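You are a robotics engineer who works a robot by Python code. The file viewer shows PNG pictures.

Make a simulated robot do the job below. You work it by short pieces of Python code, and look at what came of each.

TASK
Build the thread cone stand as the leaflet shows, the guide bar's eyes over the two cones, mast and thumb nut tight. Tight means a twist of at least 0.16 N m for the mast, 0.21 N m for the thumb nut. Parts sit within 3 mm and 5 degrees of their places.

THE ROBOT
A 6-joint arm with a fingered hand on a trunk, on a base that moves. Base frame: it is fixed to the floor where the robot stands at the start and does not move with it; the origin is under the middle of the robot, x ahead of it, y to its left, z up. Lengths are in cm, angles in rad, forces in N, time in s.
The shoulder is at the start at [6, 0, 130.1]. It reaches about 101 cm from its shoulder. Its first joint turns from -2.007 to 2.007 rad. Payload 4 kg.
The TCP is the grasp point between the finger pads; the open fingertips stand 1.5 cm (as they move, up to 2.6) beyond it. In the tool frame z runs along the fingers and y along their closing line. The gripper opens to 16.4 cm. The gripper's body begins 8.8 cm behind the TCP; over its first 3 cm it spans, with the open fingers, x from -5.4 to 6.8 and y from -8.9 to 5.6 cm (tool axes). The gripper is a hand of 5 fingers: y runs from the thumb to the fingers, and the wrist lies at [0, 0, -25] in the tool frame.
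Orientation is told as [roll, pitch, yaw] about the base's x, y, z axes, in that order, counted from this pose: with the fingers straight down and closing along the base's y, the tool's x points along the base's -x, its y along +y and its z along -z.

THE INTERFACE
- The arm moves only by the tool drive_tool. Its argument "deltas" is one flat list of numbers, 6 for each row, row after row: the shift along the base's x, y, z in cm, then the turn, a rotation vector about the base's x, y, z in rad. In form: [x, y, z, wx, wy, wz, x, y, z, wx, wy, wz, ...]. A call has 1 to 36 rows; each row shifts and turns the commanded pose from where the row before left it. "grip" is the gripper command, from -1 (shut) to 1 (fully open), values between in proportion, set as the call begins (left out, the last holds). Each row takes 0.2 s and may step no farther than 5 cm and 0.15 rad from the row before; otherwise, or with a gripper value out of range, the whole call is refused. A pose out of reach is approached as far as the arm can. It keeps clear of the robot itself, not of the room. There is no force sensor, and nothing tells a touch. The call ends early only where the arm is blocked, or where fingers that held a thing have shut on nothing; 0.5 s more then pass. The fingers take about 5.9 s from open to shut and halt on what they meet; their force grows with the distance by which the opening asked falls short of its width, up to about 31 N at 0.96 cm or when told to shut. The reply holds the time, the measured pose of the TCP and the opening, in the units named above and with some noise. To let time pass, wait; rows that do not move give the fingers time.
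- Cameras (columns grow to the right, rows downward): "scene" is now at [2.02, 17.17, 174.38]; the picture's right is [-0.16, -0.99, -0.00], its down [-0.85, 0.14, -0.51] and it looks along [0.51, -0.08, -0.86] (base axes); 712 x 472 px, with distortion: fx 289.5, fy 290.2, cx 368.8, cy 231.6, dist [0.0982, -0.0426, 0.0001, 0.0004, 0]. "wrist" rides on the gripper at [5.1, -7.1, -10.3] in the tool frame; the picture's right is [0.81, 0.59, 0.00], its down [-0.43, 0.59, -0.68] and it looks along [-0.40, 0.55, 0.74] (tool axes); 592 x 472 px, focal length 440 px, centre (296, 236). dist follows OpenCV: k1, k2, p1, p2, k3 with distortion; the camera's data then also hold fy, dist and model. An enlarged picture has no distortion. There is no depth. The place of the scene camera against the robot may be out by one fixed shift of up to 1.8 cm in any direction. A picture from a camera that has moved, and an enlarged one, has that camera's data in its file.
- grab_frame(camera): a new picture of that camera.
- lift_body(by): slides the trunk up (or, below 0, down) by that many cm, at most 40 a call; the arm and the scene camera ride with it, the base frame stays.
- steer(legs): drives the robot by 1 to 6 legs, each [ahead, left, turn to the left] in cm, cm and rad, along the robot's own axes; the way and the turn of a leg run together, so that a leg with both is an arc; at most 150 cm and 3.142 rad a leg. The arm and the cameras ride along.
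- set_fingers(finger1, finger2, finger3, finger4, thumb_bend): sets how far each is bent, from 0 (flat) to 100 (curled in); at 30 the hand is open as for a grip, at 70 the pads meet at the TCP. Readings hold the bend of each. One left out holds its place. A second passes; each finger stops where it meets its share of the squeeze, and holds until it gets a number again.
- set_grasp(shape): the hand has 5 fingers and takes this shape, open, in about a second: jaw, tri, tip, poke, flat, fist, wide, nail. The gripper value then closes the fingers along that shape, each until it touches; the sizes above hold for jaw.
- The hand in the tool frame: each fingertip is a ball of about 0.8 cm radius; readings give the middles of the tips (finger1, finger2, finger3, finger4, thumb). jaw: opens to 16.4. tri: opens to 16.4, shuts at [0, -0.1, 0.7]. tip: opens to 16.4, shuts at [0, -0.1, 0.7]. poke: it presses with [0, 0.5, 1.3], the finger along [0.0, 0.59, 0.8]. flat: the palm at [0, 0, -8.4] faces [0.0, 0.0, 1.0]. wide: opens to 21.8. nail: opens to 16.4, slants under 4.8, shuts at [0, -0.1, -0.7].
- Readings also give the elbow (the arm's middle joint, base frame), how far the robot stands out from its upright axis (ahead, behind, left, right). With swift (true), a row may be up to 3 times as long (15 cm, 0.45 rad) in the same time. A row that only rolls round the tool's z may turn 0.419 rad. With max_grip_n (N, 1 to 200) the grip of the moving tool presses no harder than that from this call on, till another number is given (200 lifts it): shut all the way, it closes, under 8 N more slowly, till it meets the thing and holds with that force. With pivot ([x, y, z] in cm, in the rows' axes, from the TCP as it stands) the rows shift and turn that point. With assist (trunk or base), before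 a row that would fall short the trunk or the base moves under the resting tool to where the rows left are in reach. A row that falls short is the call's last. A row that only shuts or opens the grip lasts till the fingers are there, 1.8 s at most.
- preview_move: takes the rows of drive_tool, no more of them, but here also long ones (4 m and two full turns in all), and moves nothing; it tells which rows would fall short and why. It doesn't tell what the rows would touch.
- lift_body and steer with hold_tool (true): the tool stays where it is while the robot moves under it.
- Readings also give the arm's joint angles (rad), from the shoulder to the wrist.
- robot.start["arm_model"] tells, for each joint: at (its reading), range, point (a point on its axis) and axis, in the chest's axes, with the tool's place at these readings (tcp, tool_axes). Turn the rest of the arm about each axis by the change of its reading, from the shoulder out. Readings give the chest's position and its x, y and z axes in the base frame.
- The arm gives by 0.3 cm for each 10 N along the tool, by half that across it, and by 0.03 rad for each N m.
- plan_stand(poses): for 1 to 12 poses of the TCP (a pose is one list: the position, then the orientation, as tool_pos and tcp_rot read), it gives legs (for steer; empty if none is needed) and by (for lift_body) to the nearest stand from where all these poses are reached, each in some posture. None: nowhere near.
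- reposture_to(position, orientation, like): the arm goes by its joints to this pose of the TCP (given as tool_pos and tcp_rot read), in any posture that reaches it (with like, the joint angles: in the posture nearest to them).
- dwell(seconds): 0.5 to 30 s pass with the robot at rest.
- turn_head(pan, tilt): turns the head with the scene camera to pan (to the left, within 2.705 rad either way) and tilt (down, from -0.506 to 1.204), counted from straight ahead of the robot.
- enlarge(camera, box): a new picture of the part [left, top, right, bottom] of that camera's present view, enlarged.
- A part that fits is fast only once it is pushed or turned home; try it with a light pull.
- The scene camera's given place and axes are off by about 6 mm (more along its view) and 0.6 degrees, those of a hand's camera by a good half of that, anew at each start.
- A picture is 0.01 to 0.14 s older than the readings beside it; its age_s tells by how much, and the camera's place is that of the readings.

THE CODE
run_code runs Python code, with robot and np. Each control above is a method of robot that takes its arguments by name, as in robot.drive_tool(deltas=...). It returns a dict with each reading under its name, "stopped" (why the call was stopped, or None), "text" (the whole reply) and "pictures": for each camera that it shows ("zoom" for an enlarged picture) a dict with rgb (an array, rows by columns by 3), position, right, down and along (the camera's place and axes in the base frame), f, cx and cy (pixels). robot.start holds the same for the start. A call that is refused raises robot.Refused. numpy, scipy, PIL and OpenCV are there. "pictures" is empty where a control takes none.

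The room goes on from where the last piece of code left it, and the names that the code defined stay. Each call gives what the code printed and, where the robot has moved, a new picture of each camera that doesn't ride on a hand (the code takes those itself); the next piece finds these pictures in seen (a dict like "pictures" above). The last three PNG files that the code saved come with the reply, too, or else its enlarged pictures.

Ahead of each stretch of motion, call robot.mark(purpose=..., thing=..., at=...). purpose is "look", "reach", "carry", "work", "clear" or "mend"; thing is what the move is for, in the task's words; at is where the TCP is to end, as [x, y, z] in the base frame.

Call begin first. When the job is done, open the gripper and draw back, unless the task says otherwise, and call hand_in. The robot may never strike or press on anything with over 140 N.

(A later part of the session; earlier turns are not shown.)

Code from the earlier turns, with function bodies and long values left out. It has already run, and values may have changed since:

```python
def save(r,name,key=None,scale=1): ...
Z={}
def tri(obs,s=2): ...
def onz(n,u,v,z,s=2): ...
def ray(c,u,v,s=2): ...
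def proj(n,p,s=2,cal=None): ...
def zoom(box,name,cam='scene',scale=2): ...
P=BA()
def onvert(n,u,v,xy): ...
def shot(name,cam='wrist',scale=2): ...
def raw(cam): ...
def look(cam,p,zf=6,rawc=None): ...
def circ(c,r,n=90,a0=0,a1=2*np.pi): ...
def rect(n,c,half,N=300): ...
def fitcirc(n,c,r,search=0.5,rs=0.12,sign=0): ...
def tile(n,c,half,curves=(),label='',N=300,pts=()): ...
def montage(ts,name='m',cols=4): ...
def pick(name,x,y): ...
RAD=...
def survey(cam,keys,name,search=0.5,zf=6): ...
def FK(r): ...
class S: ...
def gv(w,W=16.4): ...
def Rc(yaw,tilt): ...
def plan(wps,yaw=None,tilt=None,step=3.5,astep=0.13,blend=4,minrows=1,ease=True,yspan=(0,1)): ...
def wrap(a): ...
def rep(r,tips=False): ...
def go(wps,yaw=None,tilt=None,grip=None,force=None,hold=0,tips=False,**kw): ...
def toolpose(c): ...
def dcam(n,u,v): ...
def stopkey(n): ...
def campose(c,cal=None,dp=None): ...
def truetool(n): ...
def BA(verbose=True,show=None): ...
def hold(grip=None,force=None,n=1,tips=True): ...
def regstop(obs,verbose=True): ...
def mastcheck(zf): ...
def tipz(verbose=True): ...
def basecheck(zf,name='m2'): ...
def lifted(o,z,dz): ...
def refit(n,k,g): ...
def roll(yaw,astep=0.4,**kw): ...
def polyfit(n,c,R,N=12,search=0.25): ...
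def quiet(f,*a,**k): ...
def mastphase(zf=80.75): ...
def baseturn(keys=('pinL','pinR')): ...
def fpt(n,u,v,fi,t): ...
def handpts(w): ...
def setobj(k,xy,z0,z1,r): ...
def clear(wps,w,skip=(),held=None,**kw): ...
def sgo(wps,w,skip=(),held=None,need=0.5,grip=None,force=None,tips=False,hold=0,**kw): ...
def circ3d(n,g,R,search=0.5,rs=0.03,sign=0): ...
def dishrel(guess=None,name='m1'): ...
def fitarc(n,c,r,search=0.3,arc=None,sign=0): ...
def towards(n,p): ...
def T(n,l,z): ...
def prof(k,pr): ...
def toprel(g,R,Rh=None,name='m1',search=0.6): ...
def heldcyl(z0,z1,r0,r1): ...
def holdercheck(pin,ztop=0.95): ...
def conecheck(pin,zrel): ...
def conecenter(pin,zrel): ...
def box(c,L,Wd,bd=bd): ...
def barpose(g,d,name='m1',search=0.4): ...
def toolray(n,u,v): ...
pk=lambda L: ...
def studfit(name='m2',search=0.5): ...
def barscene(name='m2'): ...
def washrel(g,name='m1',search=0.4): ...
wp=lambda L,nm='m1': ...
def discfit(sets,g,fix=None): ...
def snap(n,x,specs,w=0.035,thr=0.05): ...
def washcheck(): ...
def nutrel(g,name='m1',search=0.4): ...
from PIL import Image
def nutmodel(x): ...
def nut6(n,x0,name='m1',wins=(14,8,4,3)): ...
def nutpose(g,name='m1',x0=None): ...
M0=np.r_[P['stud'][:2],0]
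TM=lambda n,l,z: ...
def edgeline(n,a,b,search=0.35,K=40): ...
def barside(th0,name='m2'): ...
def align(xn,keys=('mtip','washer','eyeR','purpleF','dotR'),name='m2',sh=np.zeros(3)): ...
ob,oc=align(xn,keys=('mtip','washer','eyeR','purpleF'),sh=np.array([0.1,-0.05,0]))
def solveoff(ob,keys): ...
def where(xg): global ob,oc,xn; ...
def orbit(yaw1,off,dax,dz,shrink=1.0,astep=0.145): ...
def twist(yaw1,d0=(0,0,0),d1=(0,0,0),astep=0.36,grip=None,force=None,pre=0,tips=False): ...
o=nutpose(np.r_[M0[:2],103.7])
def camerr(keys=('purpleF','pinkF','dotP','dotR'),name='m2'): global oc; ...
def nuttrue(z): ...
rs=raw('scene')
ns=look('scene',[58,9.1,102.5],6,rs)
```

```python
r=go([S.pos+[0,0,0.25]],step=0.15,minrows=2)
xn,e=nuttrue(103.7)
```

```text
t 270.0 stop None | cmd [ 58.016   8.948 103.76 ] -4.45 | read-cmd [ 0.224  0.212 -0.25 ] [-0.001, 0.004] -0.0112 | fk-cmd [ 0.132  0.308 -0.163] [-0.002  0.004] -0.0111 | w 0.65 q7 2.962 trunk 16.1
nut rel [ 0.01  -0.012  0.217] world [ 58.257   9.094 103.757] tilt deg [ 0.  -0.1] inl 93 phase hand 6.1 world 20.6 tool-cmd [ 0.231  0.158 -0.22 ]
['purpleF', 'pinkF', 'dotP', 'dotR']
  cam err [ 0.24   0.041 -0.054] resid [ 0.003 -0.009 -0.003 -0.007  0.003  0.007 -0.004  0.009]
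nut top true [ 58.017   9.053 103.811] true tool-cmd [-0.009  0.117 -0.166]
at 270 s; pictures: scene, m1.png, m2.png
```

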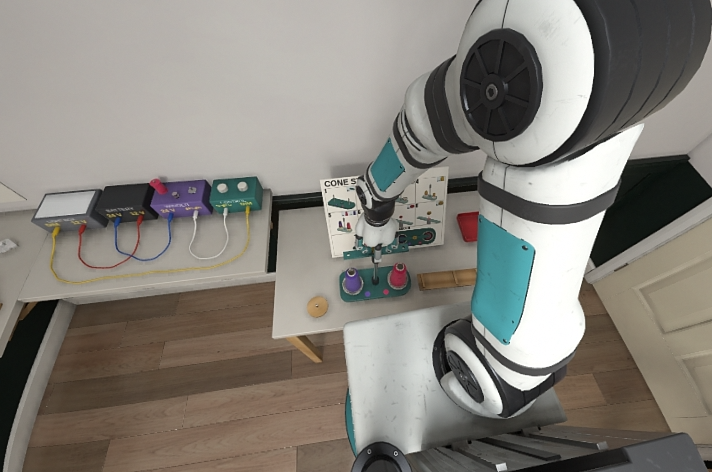

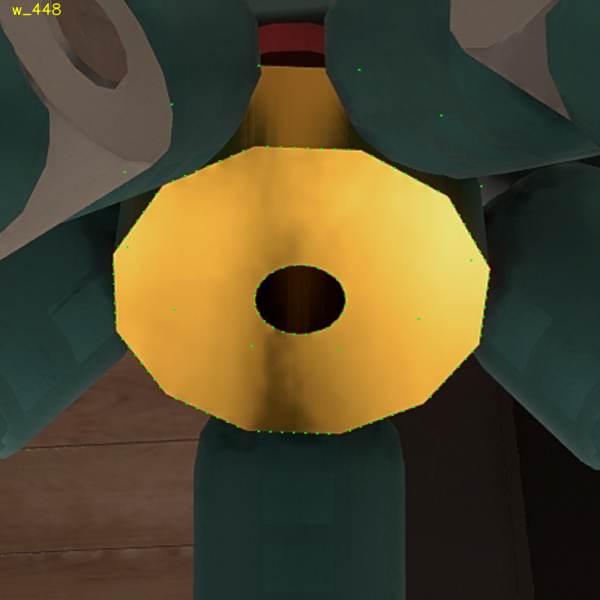

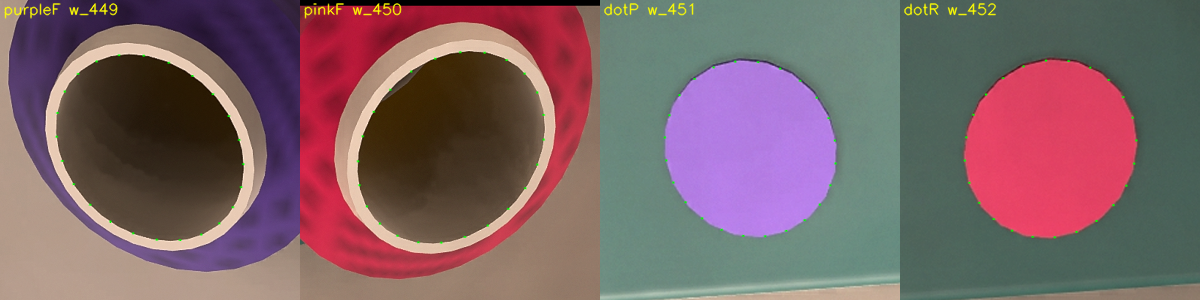

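```python
r=hold(gv(3.8),force=12)
xn,e=nuttrue(103.7);g=shot('w0')
```

```text
t 271.2 stop None | cmd [ 58.016   8.948 103.76 ] -4.45 | read-cmd [ 0.034  0.232 -0.08 ] [0.003, 0.003] -0.0072 | fk-cmd [-0.022  0.289  0.027] [-0.     0.004] -0.008 | w 3.88 q7 2.96 trunk 16.1
  bend [61.0, 60.0, 59.0, 60.0, 60.0] tips [[2.51, -0.92, 0.74], [1.64, 2.24, 0.74], [-1.66, 2.41, 0.58], [-2.52, -0.92, 0.67], [-0.04, -2.7, 0.57]]
nut rel [ 0.236 -0.051  0.125] world [ 58.228   9.067 103.88 ] tilt deg [-0.1  0. ] inl 92 phase hand 6.0 world 20.6 tool-cmd [-0.025  0.17  -0.005]
['purpleF', 'pinkF', 'dotP', 'dotR']
  cam err [0.167 0.001 0.071] resid [-0.009 -0.006  0.003 -0.011  0.001  0.008  0.005  0.009]
nut top true [ 58.061   9.065 103.809] true tool-cmd [-0.192  0.168 -0.076]
at 271 s; pictures: scene, m1.png, m2.png, w0.png
```

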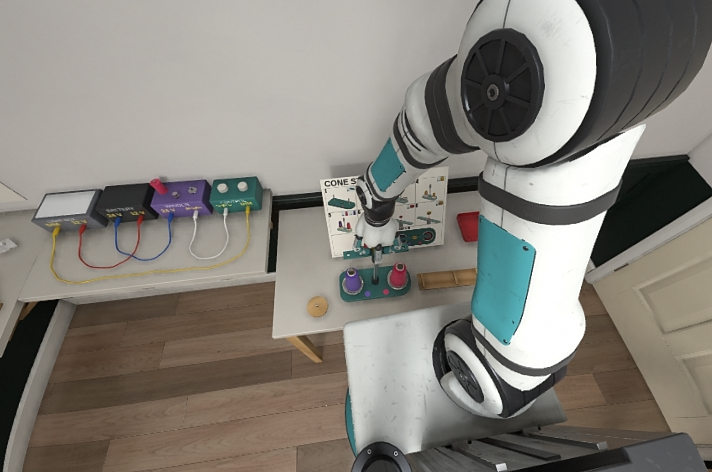

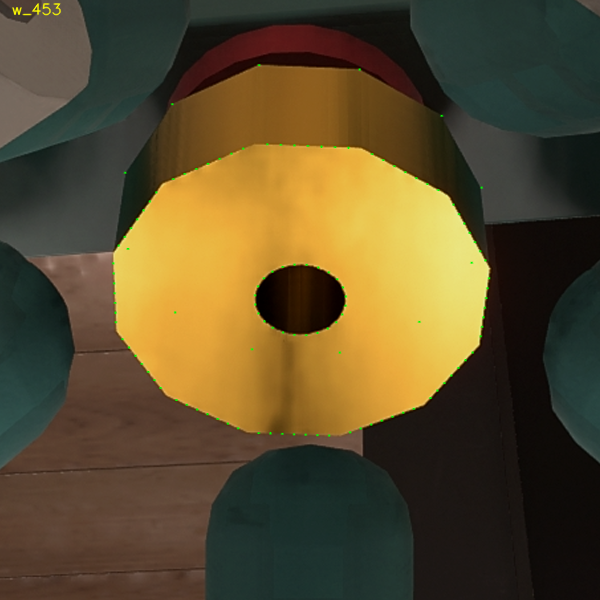

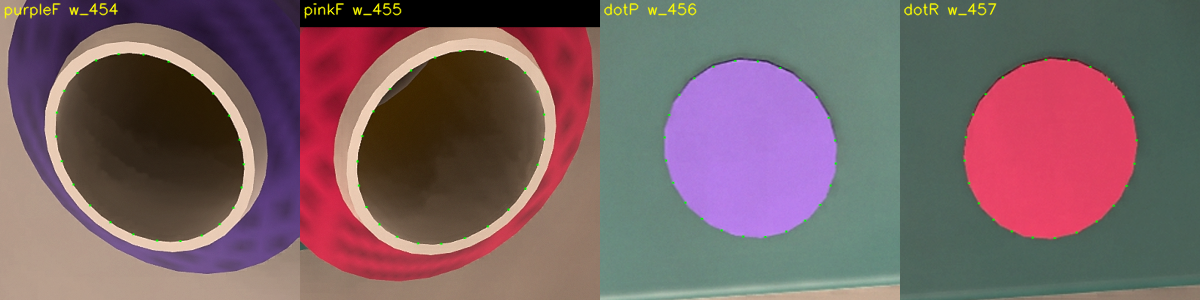

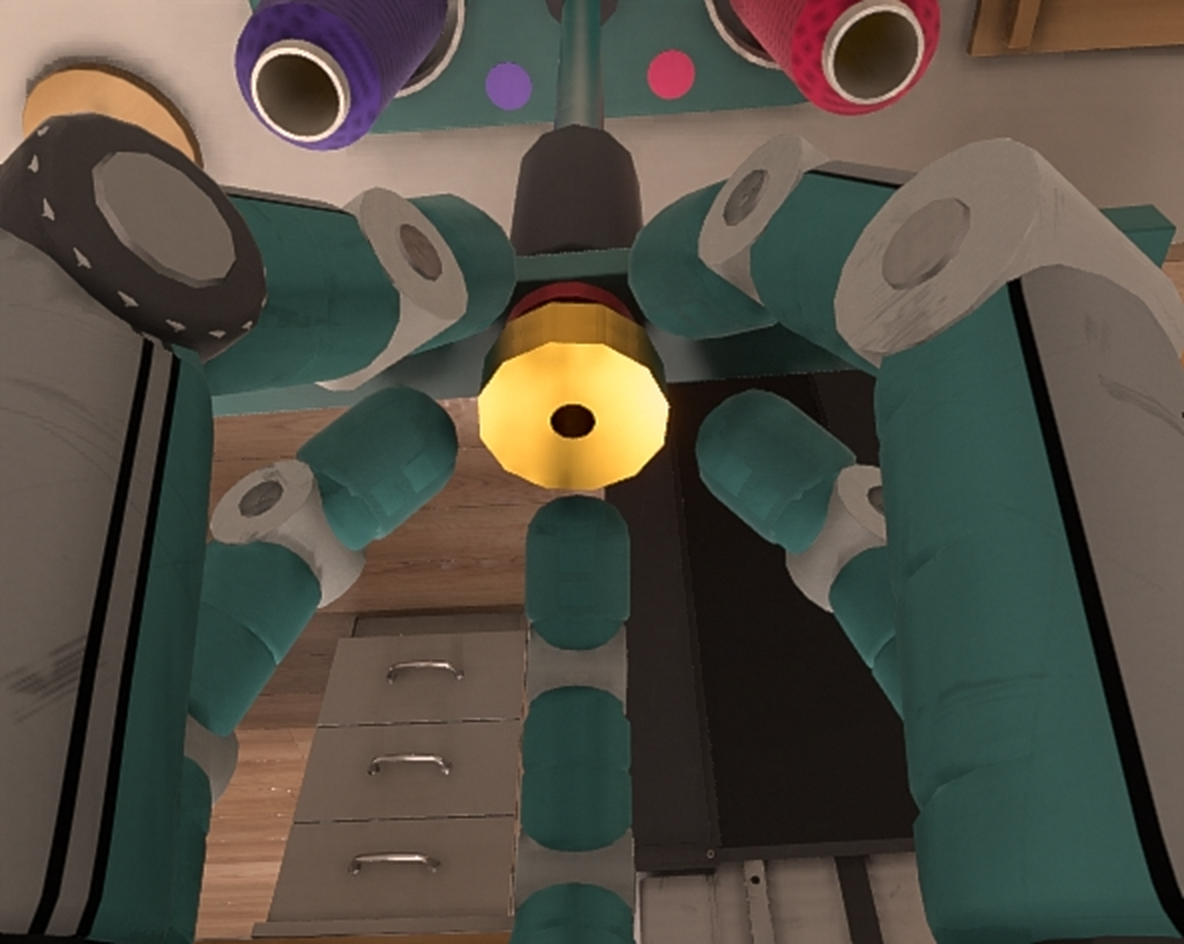

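```python
r=twist(1.44,d0=[0.18,-0.03,0],d1=[0,0,-0.1],astep=0.41)
o=nutpose(np.r_[M0[:2]+[0.1,0.05],103.75])
assert np.linalg.norm((o[0][:3]-o[1])[:2])<0.25 and abs(o[0][3:5]).max()<0.03
r=hold(-1,force=12)
o=nutpose(np.r_[M0[:2]+[0.1,0.05],103.75])
assert abs(o[0][3:5]).max()<0.04
r=twist(-4.45,astep=0.36,tips=True)
xn,e=nuttrue(103.65);g=shot('w0')
```

```text
t 274.8 stop None | cmd [ 58.196   8.918 103.66 ] 1.44 | read-cmd [-0.026  0.232 -0.24 ] [0.003, 0.0] -0.003 | fk-cmd [-0.105  0.313 -0.111] [0.005 0.004] -0.0026 | w 3.85 q7 -2.939 trunk 16.1
nut rel [ 0.019 -0.122  0.312] world [ 58.129   9.149 103.68 ] tilt deg [0.1 0.2] inl 96 phase hand 28.2 world 20.6 tool-cmd [-0.086  0.352 -0.291]
t 276.4 stop None | cmd [ 58.196   8.918 103.66 ] 1.44 | read-cmd [-0.076  0.232 -0.26 ] [0.006, 0.002] -0.01 | fk-cmd [-0.177  0.341 -0.182] [0.007 0.003] -0.0074 | w 2.14 q7 -2.936 trunk 16.1
  bend [65.0, 65.0, 65.0, 65.0, 64.0] tips [[1.78, -0.75, 0.6], [1.09, 1.42, 0.72], [-1.24, 1.37, 0.66], [-1.71, -0.67, 0.63], [0.03, -1.86, 0.57]]
nut rel [ 0.094 -0.138  0.354] world [ 58.183   9.039 103.733] tilt deg [0.1 0.1] inl 85 phase hand 28.5 world 20.6 tool-cmd [-0.108  0.258 -0.282]
t 280.4 stop None | cmd [ 58.196   8.918 103.66 ] -4.45 | read-cmd [-0.046  0.312 -0.46 ] [0.004, 0.004] -0.0102 | fk-cmd [-0.054  0.364 -0.207] [0.003 0.006] -0.0105 | w 2.13 q7 2.969 trunk 16.1
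  bend [65.0, 65.0, 64.0, 65.0, 64.0] tips [[1.77, -0.55, 0.79], [0.96, 1.48, 0.69], [-1.17, 1.51, 0.75], [-1.71, -0.67, 0.63], [0.03, -1.86, 0.57]]
nut rel [ 0.134 -0.096  0.332] world [ 58.133   9.154 103.589] tilt deg [-0.   0.2] inl 83 phase hand 27.3 world 11.7 tool-cmd [-0.197  0.332 -0.403]
['purpleF', 'pinkF', 'dotP', 'dotR']
  cam err [ 0.041  0.11  -0.122] resid [-0.023  0.002  0.012 -0.011 -0.001  0.005  0.011  0.004]
nut top true [ 58.092   9.044 103.711] true tool-cmd [-0.238  0.221 -0.281]
at 280 s; pictures: scene, m1.png, m2.png, w0.png
```

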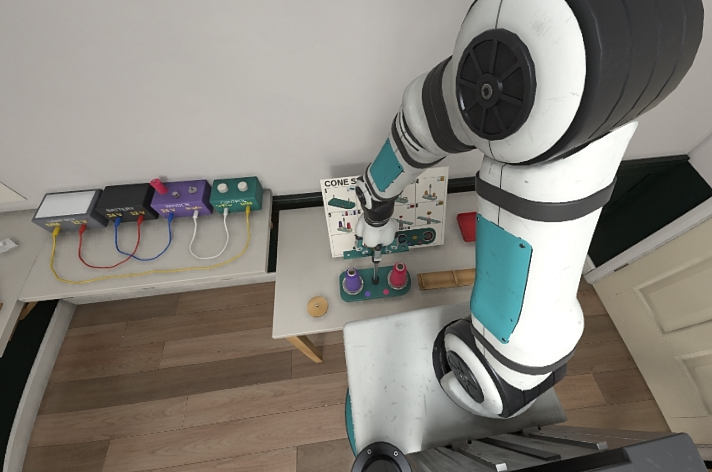

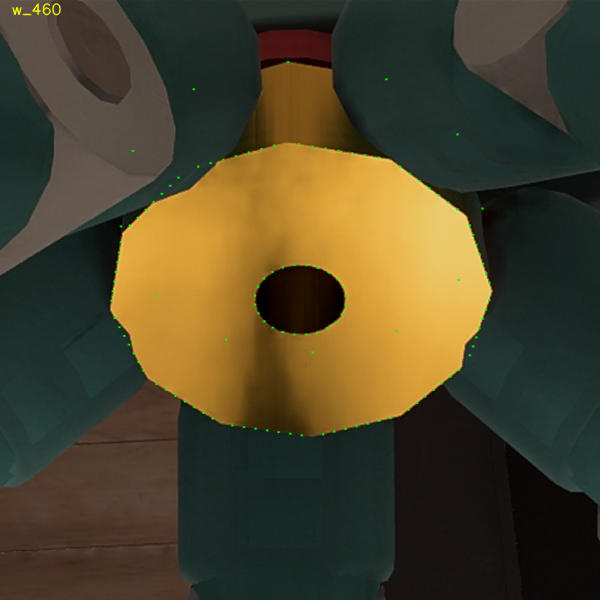

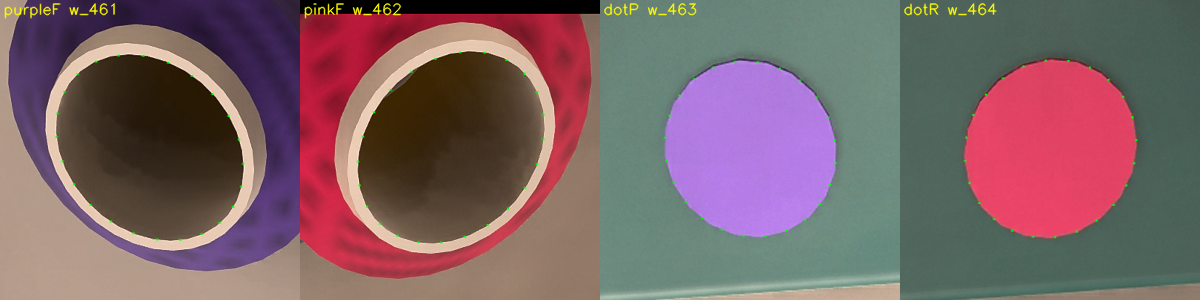

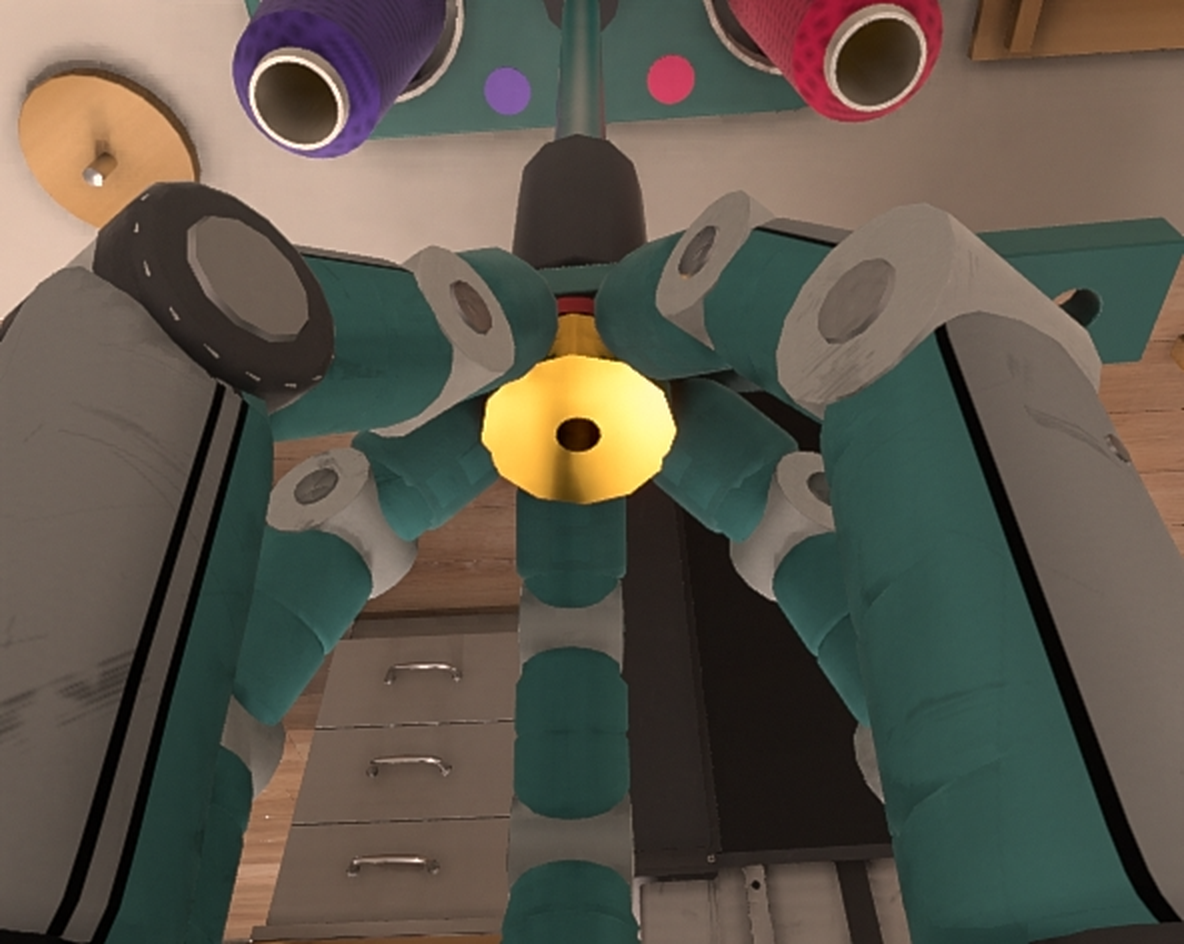

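```python
def stroke(dz,to=-4.45,force=12,dxy=(0,0),astep=0.4):
    global xn,e
    z=NUTZ[-1]
    r=hold(gv(3.8),tips=False);assert r['grip_width']>3.3,r['grip_width']
    r=twist(1.44,d0=[*dxy,0],d1=[0,0,dz],astep=0.41);assert not r['stopped']
    o=nutpose(np.r_[M0[:2]+[0.15,0.0],z]);d=o[0][:3]-o[1]
    assert np.linalg.norm(d[:2]-[0.07,-0.07])<0.25 and 0<d[2]<0.45,d
    r=hold(-1,force=force,tips=False)
    o=quiet(nutpose,np.r_[M0[:2]+[0.15,0.0],z]);ph0=o[0][5]
    r=twist(to,astep=astep);assert not r['stopped']
    xn,e=nuttrue(z-0.09);NUTZ.append(xn[2]-e[2]);slip=(np.degrees(xn[5]-ph0-(to-1.44))+15)%30-15;print('== nut top',round(NUTZ[-1],3),'slip',round(slip,1));return slip
NUTZ=[103.809,103.711]
for dz in (0.0,-0.09):
    s=stroke(dz)
    if abs(s)>4 or NUTZ[-2]-NUTZ[-1]<0.04: break
g=shot('w0')
```

```text
t 281.7 stop None | cmd [ 58.196   8.918 103.66 ] -4.45 | read-cmd [-0.146  0.152 -0.11 ] [0.003, 0.006] -0.0062 | fk-cmd [-0.151  0.28  -0.047] [0.003 0.007] -0.0049 | w 3.89 q7 2.967 trunk 16.1
t 285.3 stop None | cmd [ 58.196   8.918 103.66 ] 1.44 | read-cmd [-0.126  0.132 -0.11 ] [0.0, 0.005] -0.009 | fk-cmd [-0.213  0.192 -0.017] [0.    0.005] -0.0072 | w 3.81 q7 -2.932 trunk 16.1
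nut rel [0.142 0.024 0.143] world [ 58.198   9.061 103.623] tilt deg [0.  0.2] inl 96 phase hand 19.6 world 11.7 tool-cmd [-0.141  0.119 -0.18 ]
t 286.8 stop None | cmd [ 58.196   8.918 103.66 ] 1.44 | read-cmd [-0.076  0.152 -0.12 ] [0.002, 0.003] -0.01 | fk-cmd [-0.174  0.215 -0.061] [0.002 0.004] -0.009 | w 2.06 q7 -2.932 trunk 16.1
t 290.6 stop None | cmd [ 58.196   8.918 103.66 ] -4.45 | read-cmd [-0.046  0.122 -0.22 ] [0.006, 0.003] -0.0132 | fk-cmd [-0.081  0.235 -0.122] [0.006 0.002] -0.0128 | w 2.03 q7 2.96 trunk 16.1
nut rel [0.055 0.007 0.172] world [ 58.27    9.131 103.553] tilt deg [-0.2  0. ] inl 57 phase hand 19.0 world 3.4 tool-cmd [ 0.019  0.206 -0.279]
['purpleF', 'pinkF', 'dotP', 'dotR']
  cam err [ 0.202  0.041 -0.072] resid [-0.008 -0.011  0.016 -0.019 -0.007  0.016  0.     0.014]
nut top true [ 58.068   9.09  103.625] true tool-cmd [-0.183  0.165 -0.207]
== nut top 103.625 slip -0.8
t 291.9 stop None | cmd [ 58.196   8.918 103.66 ] -4.45 | read-cmd [ 0.124  0.202 -0.03 ] [0.005, 0.005] -0.0092 | fk-cmd [0.073 0.301 0.   ] [0.003 0.003] -0.007 | w 3.8 q7 2.958 trunk 16.1
t 295.5 stop None | cmd [ 58.196   8.918 103.57 ] 1.44 | read-cmd [-0.186  0.312 -0.1  ] [0.005, 0.0] -0.005 | fk-cmd [-0.248  0.259 -0.025] [ 0.005 -0.001] -0.0057 | w 3.78 q7 -2.948 trunk 16.1
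nut rel [ 0.132 -0.078  0.111] world [ 58.091   8.936 103.509] tilt deg [-0.1  0.2] inl 96 phase hand 11.4 world 3.6 tool-cmd [-0.238  0.096 -0.171]
t 297.1 stop None | cmd [ 58.196   8.918 103.57 ] 1.44 | read-cmd [-0.176  0.342 -0.17 ] [0.004, -0.002] -0.009 | fk-cmd [-0.033  0.319 -0.057] [ 0.002 -0.   ] -0.0089 | w 2.0 q7 -2.941 trunk 16.1
t 301.0 stop None | cmd [ 58.196   8.918 103.57 ] -4.45 | read-cmd [-0.056  0.202 -0.21 ] [0.004, 0.001] -0.0112 | fk-cmd [-0.016  0.253 -0.123] [0.002 0.002] -0.0124 | w 2.0 q7 2.955 trunk 16.1
nut rel [ 0.082 -0.038  0.182] world [ 58.275   9.049 103.516] tilt deg [-0. -0.] inl 59 phase hand 11.7 world 26.1 tool-cmd [-0.003  0.169 -0.236]
['purpleF', 'pinkF', 'dotP', 'dotR']
  cam err [ 0.212  0.022 -0.017] resid [-0.003 -0.006  0.004 -0.008 -0.001  0.007 -0.     0.007]
nut top true [ 58.063   9.027 103.533] true tool-cmd [-0.215  0.147 -0.219]
== nut top 103.533 slip -0.0
at 301 s; pictures: scene, m1.png, m2.png, w0.png
```

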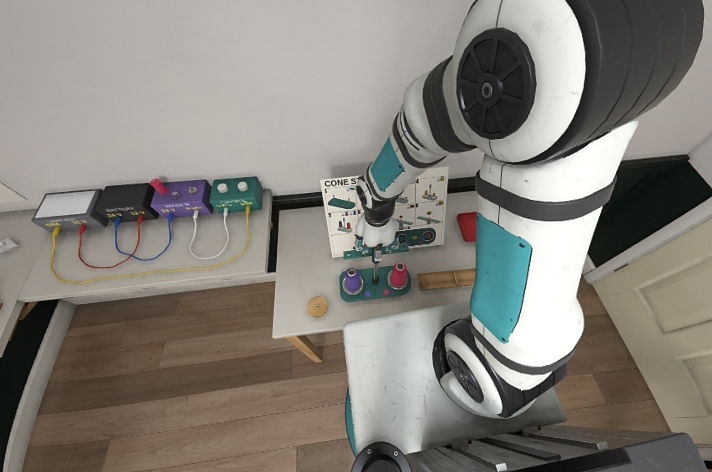

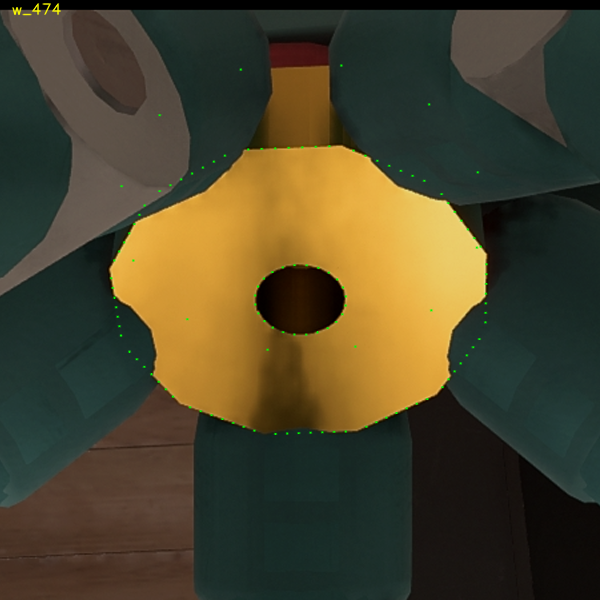

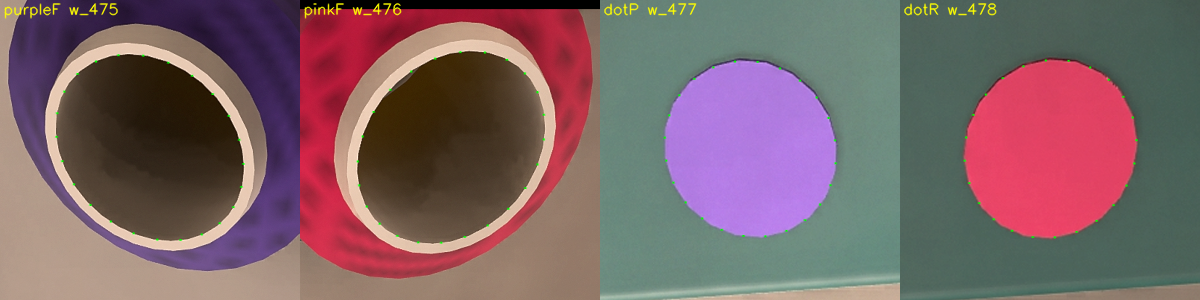

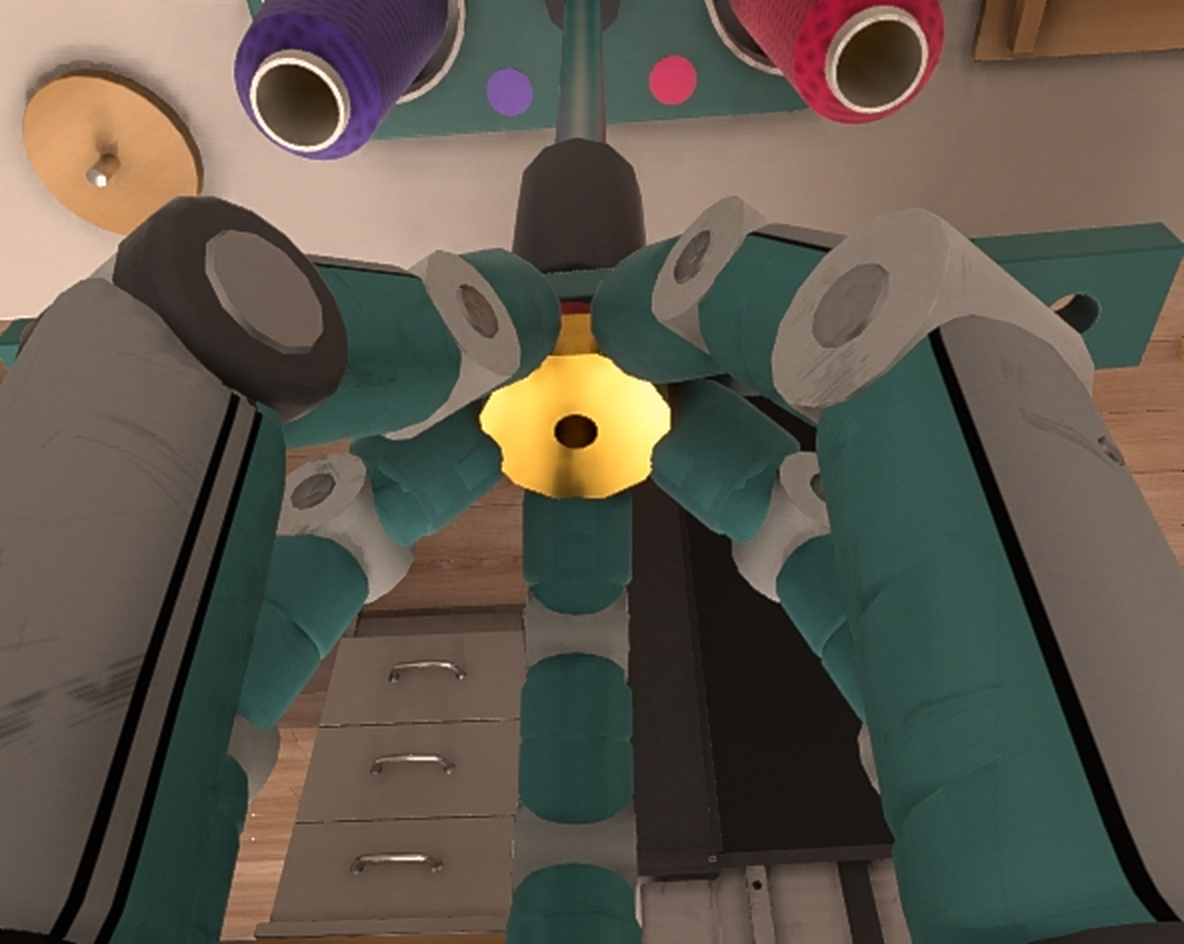

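```python
for dz in (-0.16,-0.09,-0.09):
    s=stroke(dz)
    if abs(s)>4 or NUTZ[-2]-NUTZ[-1]<0.03: break
g=shot('w0')
```

```text
t 302.3 stop None | cmd [ 58.196   8.918 103.57 ] -4.45 | read-cmd [-0.036  0.092 -0.01 ] [0.002, 0.0] -0.0052 | fk-cmd [0.06  0.218 0.025] [-0.001  0.004] -0.006 | w 3.95 q7 2.955 trunk 16.1
t 305.9 stop None | cmd [ 58.196   8.918 103.41 ] 1.44 | read-cmd [-0.016  0.312  0.01 ] [0.006, 0.004] -0.007 | fk-cmd [-0.107  0.298 -0.039] [0.006 0.002] -0.0062 | w 3.92 q7 -2.941 trunk 16.1
nut rel [ 0.005 -0.109  0.206] world [ 58.216   9.129 103.459] tilt deg [0. 0.] inl 95 phase hand 4.0 world 26.1 tool-cmd [ 0.015  0.319 -0.157]
t 308.0 stop None | cmd [ 58.196   8.918 103.41 ] 1.44 | read-cmd [-0.046  0.322 -0.03 ] [0.005, -0.001] -0.011 | fk-cmd [-0.116  0.306 -0.1  ] [0.006 0.002] -0.0091 | w 2.35 q7 -2.939 trunk 16.1
t 311.9 stop None | cmd [ 58.196   8.918 103.41 ] -4.45 | read-cmd [0.134 0.452 0.01 ] [-0.001, 0.007] -0.0042 | fk-cmd [0.184 0.484 0.063] [-0.     0.007] -0.0042 | w 2.27 q7 2.962 trunk 16.1
nut rel [-0.456 -0.075 -0.211] world [ 58.012   9.24  103.108] tilt deg [-13.    2.3] inl 11 phase hand 24.0 world 8.7 tool-cmd [ 0.272  0.397 -0.091]
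['pinkF']
nut top true [ 58.012   9.24  103.108] true tool-cmd [ 0.272  0.397 -0.091]
== nut top 103.108 slip -9.8
at 312 s; pictures: scene, m1.png, m2.png, w0.png
```

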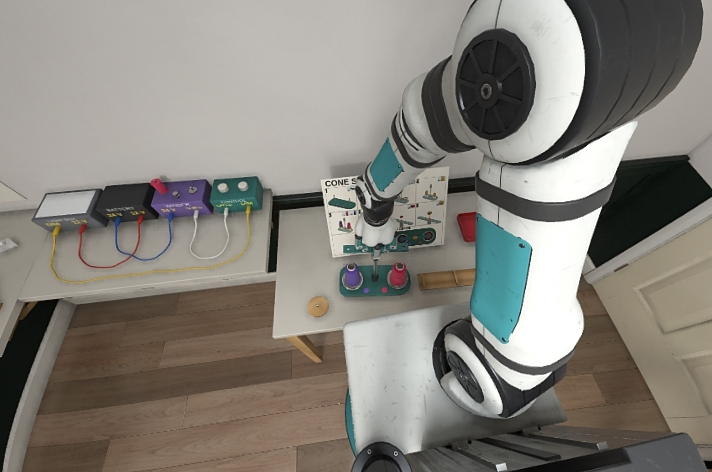

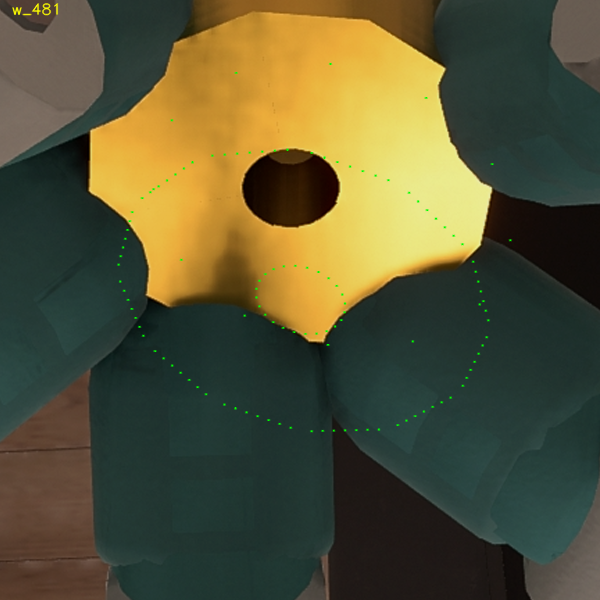

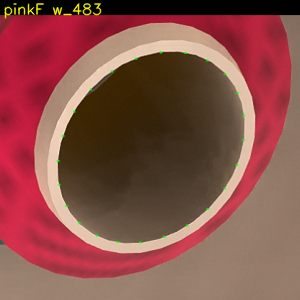

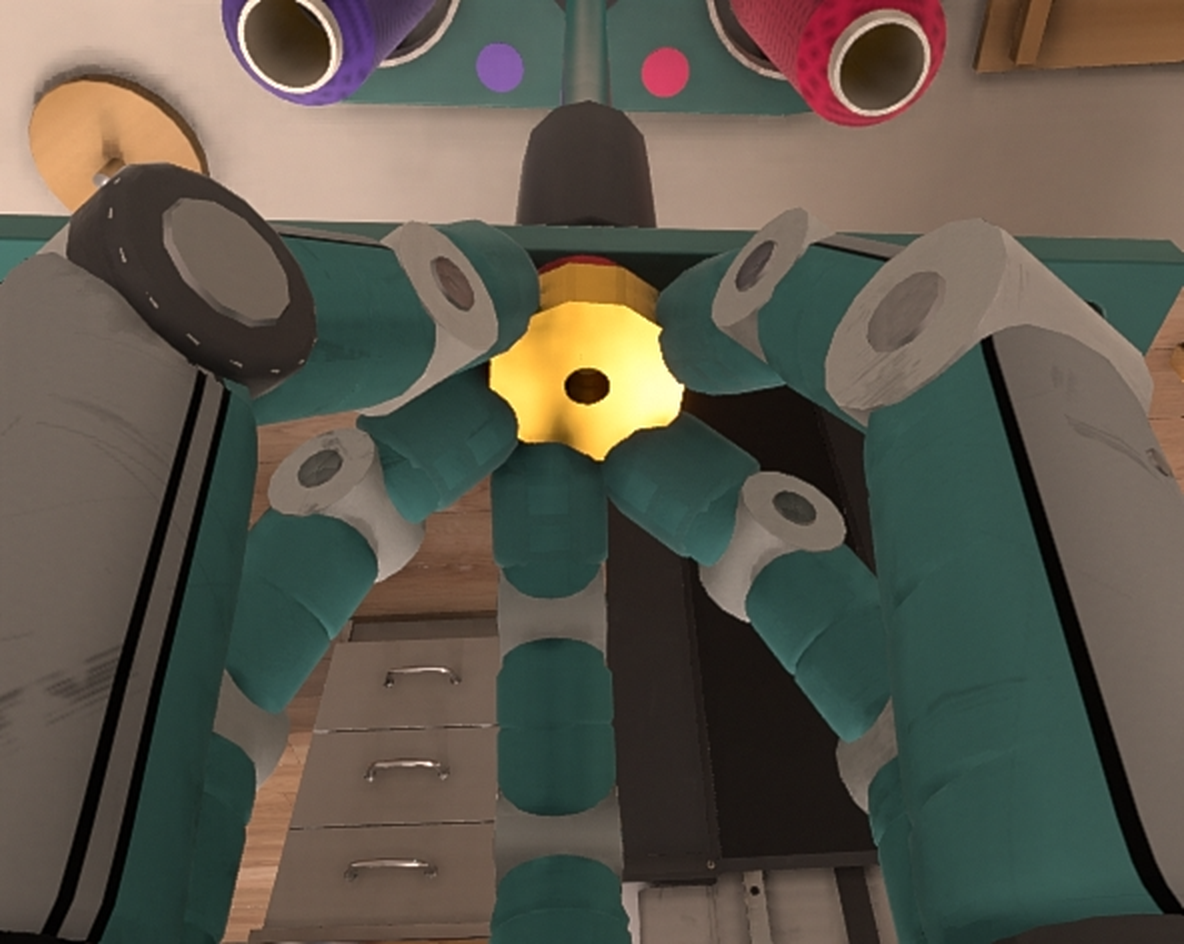

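```python
print(S.last['bend'],S.last['fingertips']);r_=S.log[-2][2];print(r_['bend'],r_['fingertips'])
o=nutpose(np.r_[M0[:2]+[0.95,-0.25],103.4]);xn=o[0].copy()
montage([tile(k,np.r_[M0[:2]+[0.2,0],103.45],3,N=500) for k in ('w_479','w_480')]+[tile(o[3],xn[:3],2.5,[nutmodel(xn)[0]],N=500)],'m1')
rs=raw('scene');ns=look('scene',[58,9.1,82],5,rs);Image.fromarray(Z[ns]['rgb']).resize((1424,944),Image.LANCZOS).save('m2.png')
ns=look('scene',[58,9.1,102],6,rs);Image.fromarray(Z[ns]['rgb']).resize((1424,944),Image.LANCZOS).save('m3.png')
```

```text
[63.0, 68.0, 70.0, 67.0, 64.0] [[2.26, 0.15, 0.72], [0.42, 1.4, 0.4], [-1.01, 0.75, 0.39], [-1.3, -0.9, 0.59], [0.08, -2.24, 0.63]]
[65.0, 65.0, 65.0, 65.0, 64.0] [[1.71, -0.51, 0.6], [1.17, 1.53, 0.54], [-1.09, 1.43, 0.7], [-1.69, -0.62, 0.58], [0.08, -1.8, 0.49]]
nut rel [ 0.72  -0.463  0.085] world [ 59.188   8.853 103.404] tilt deg [ 0.3 -0.3] inl 47 phase hand 3.5 world 18.2 tool-cmd [ 0.272  0.397 -0.091]
at 312 s; pictures: m1.png, m2.png, m3.png
```

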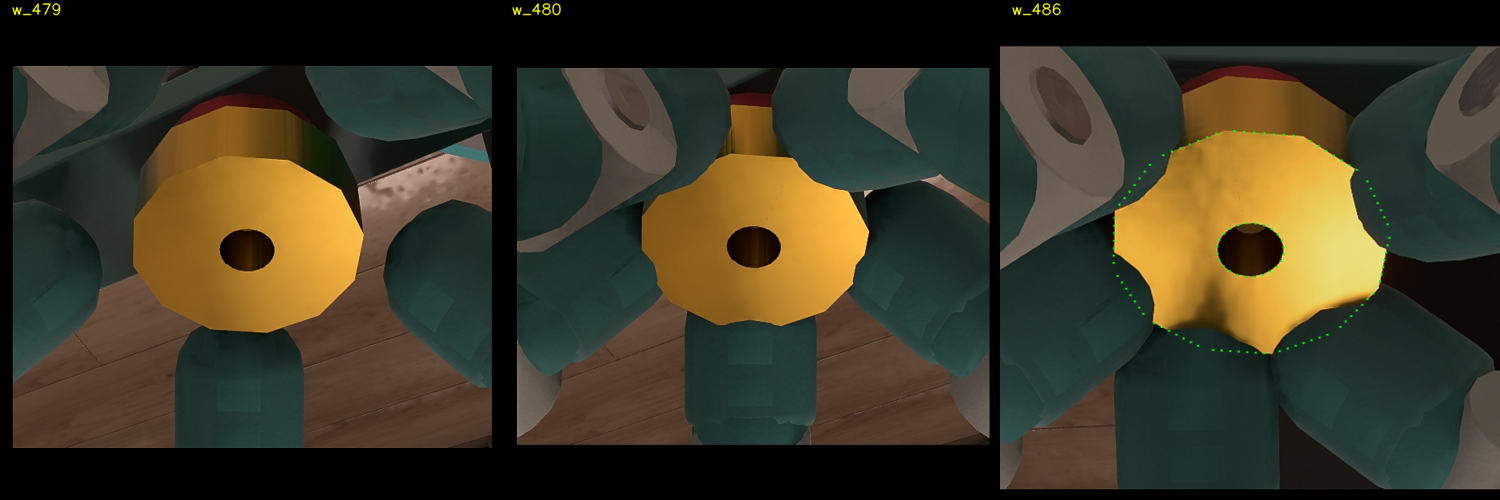

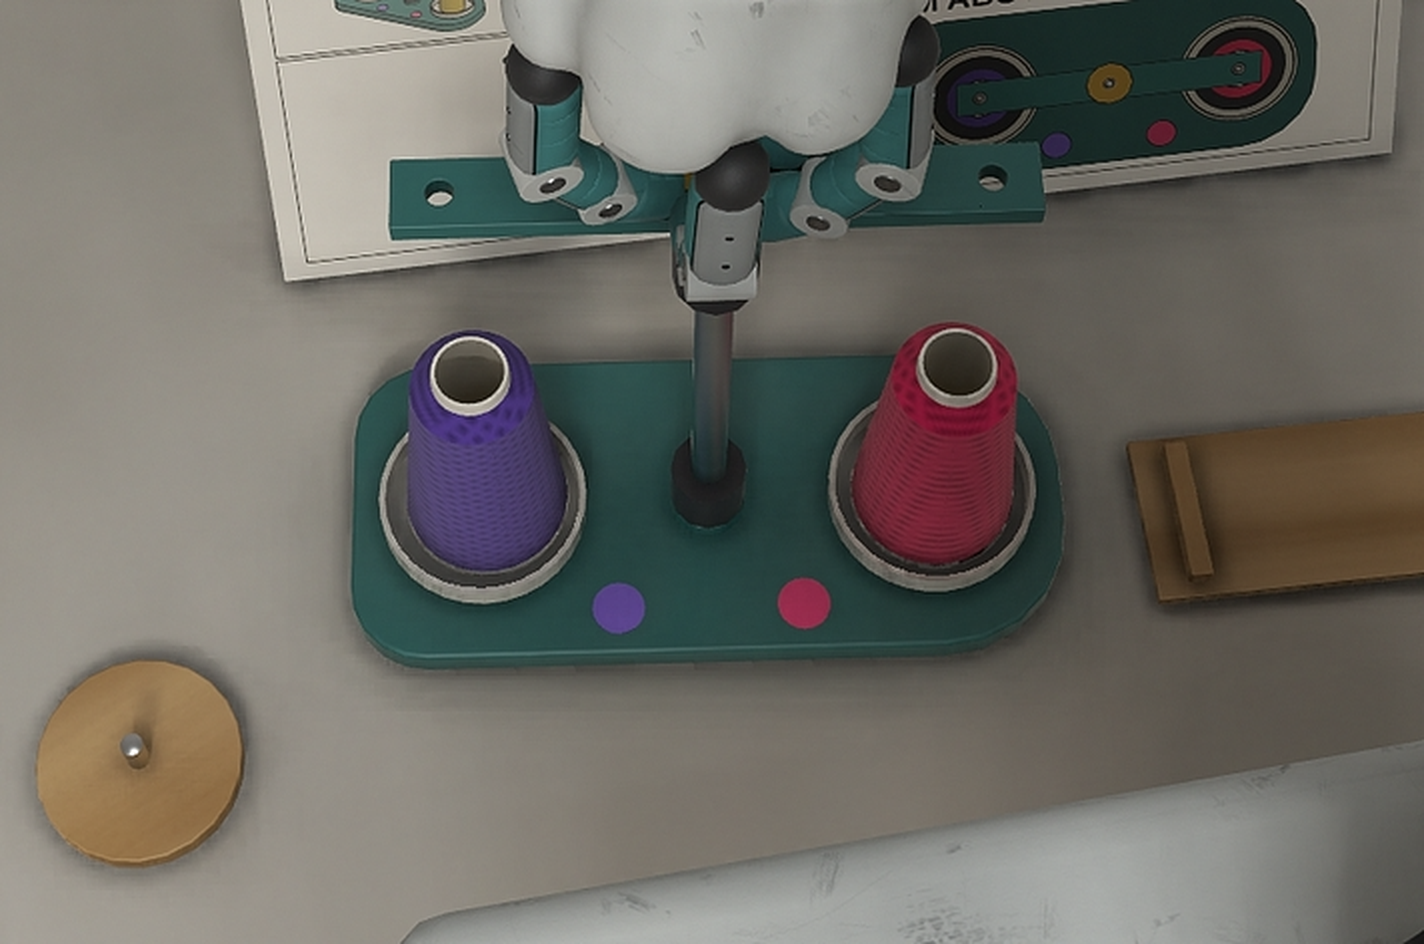

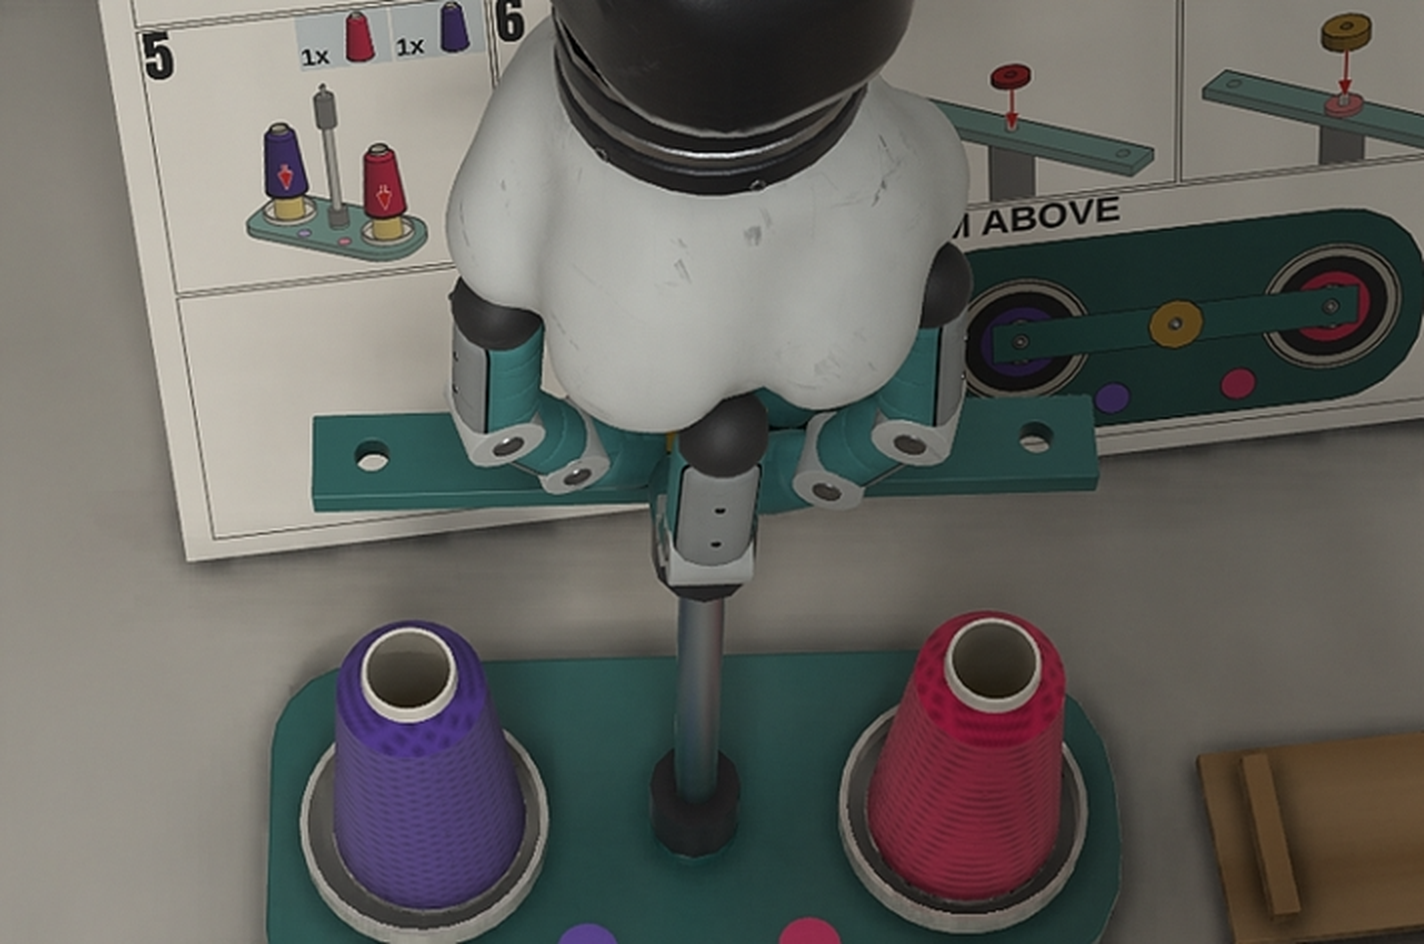

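```python
robot.mark(purpose='mend',thing='thumb nut',at=[59.15,8.67,103.3])
r=hold(gv(5.0),force=8)
o=nutpose(xn[:3]);xn=o[0].copy();g=shot('w0')
```

```text
t 313.5 stop None | cmd [ 58.196   8.918 103.41 ] -4.45 | read-cmd [-0.026  0.322 -0.19 ] [0.004, 0.005] -0.0052 | fk-cmd [-0.209  0.346 -0.02 ] [0.004 0.006] -0.0076 | w 5.03 q7 2.965 trunk 16.1
  bend [58.0, 58.0, 58.0, 58.0, 58.0] tips [[3.15, -0.98, 0.67], [1.92, 2.59, 0.48], [-1.87, 2.57, 0.57], [-3.21, -1.1, 0.53], [-0.04, -3.26, 0.71]]
nut rel [ 0.959 -0.095  0.163] world [ 59.107   8.929 103.401] tilt deg [-0.1 -0. ] inl 95 phase hand 4.1 world 18.8 tool-cmd [-0.049  0.106 -0.172]
at 314 s; pictures: scene, m1.png, w0.png
```

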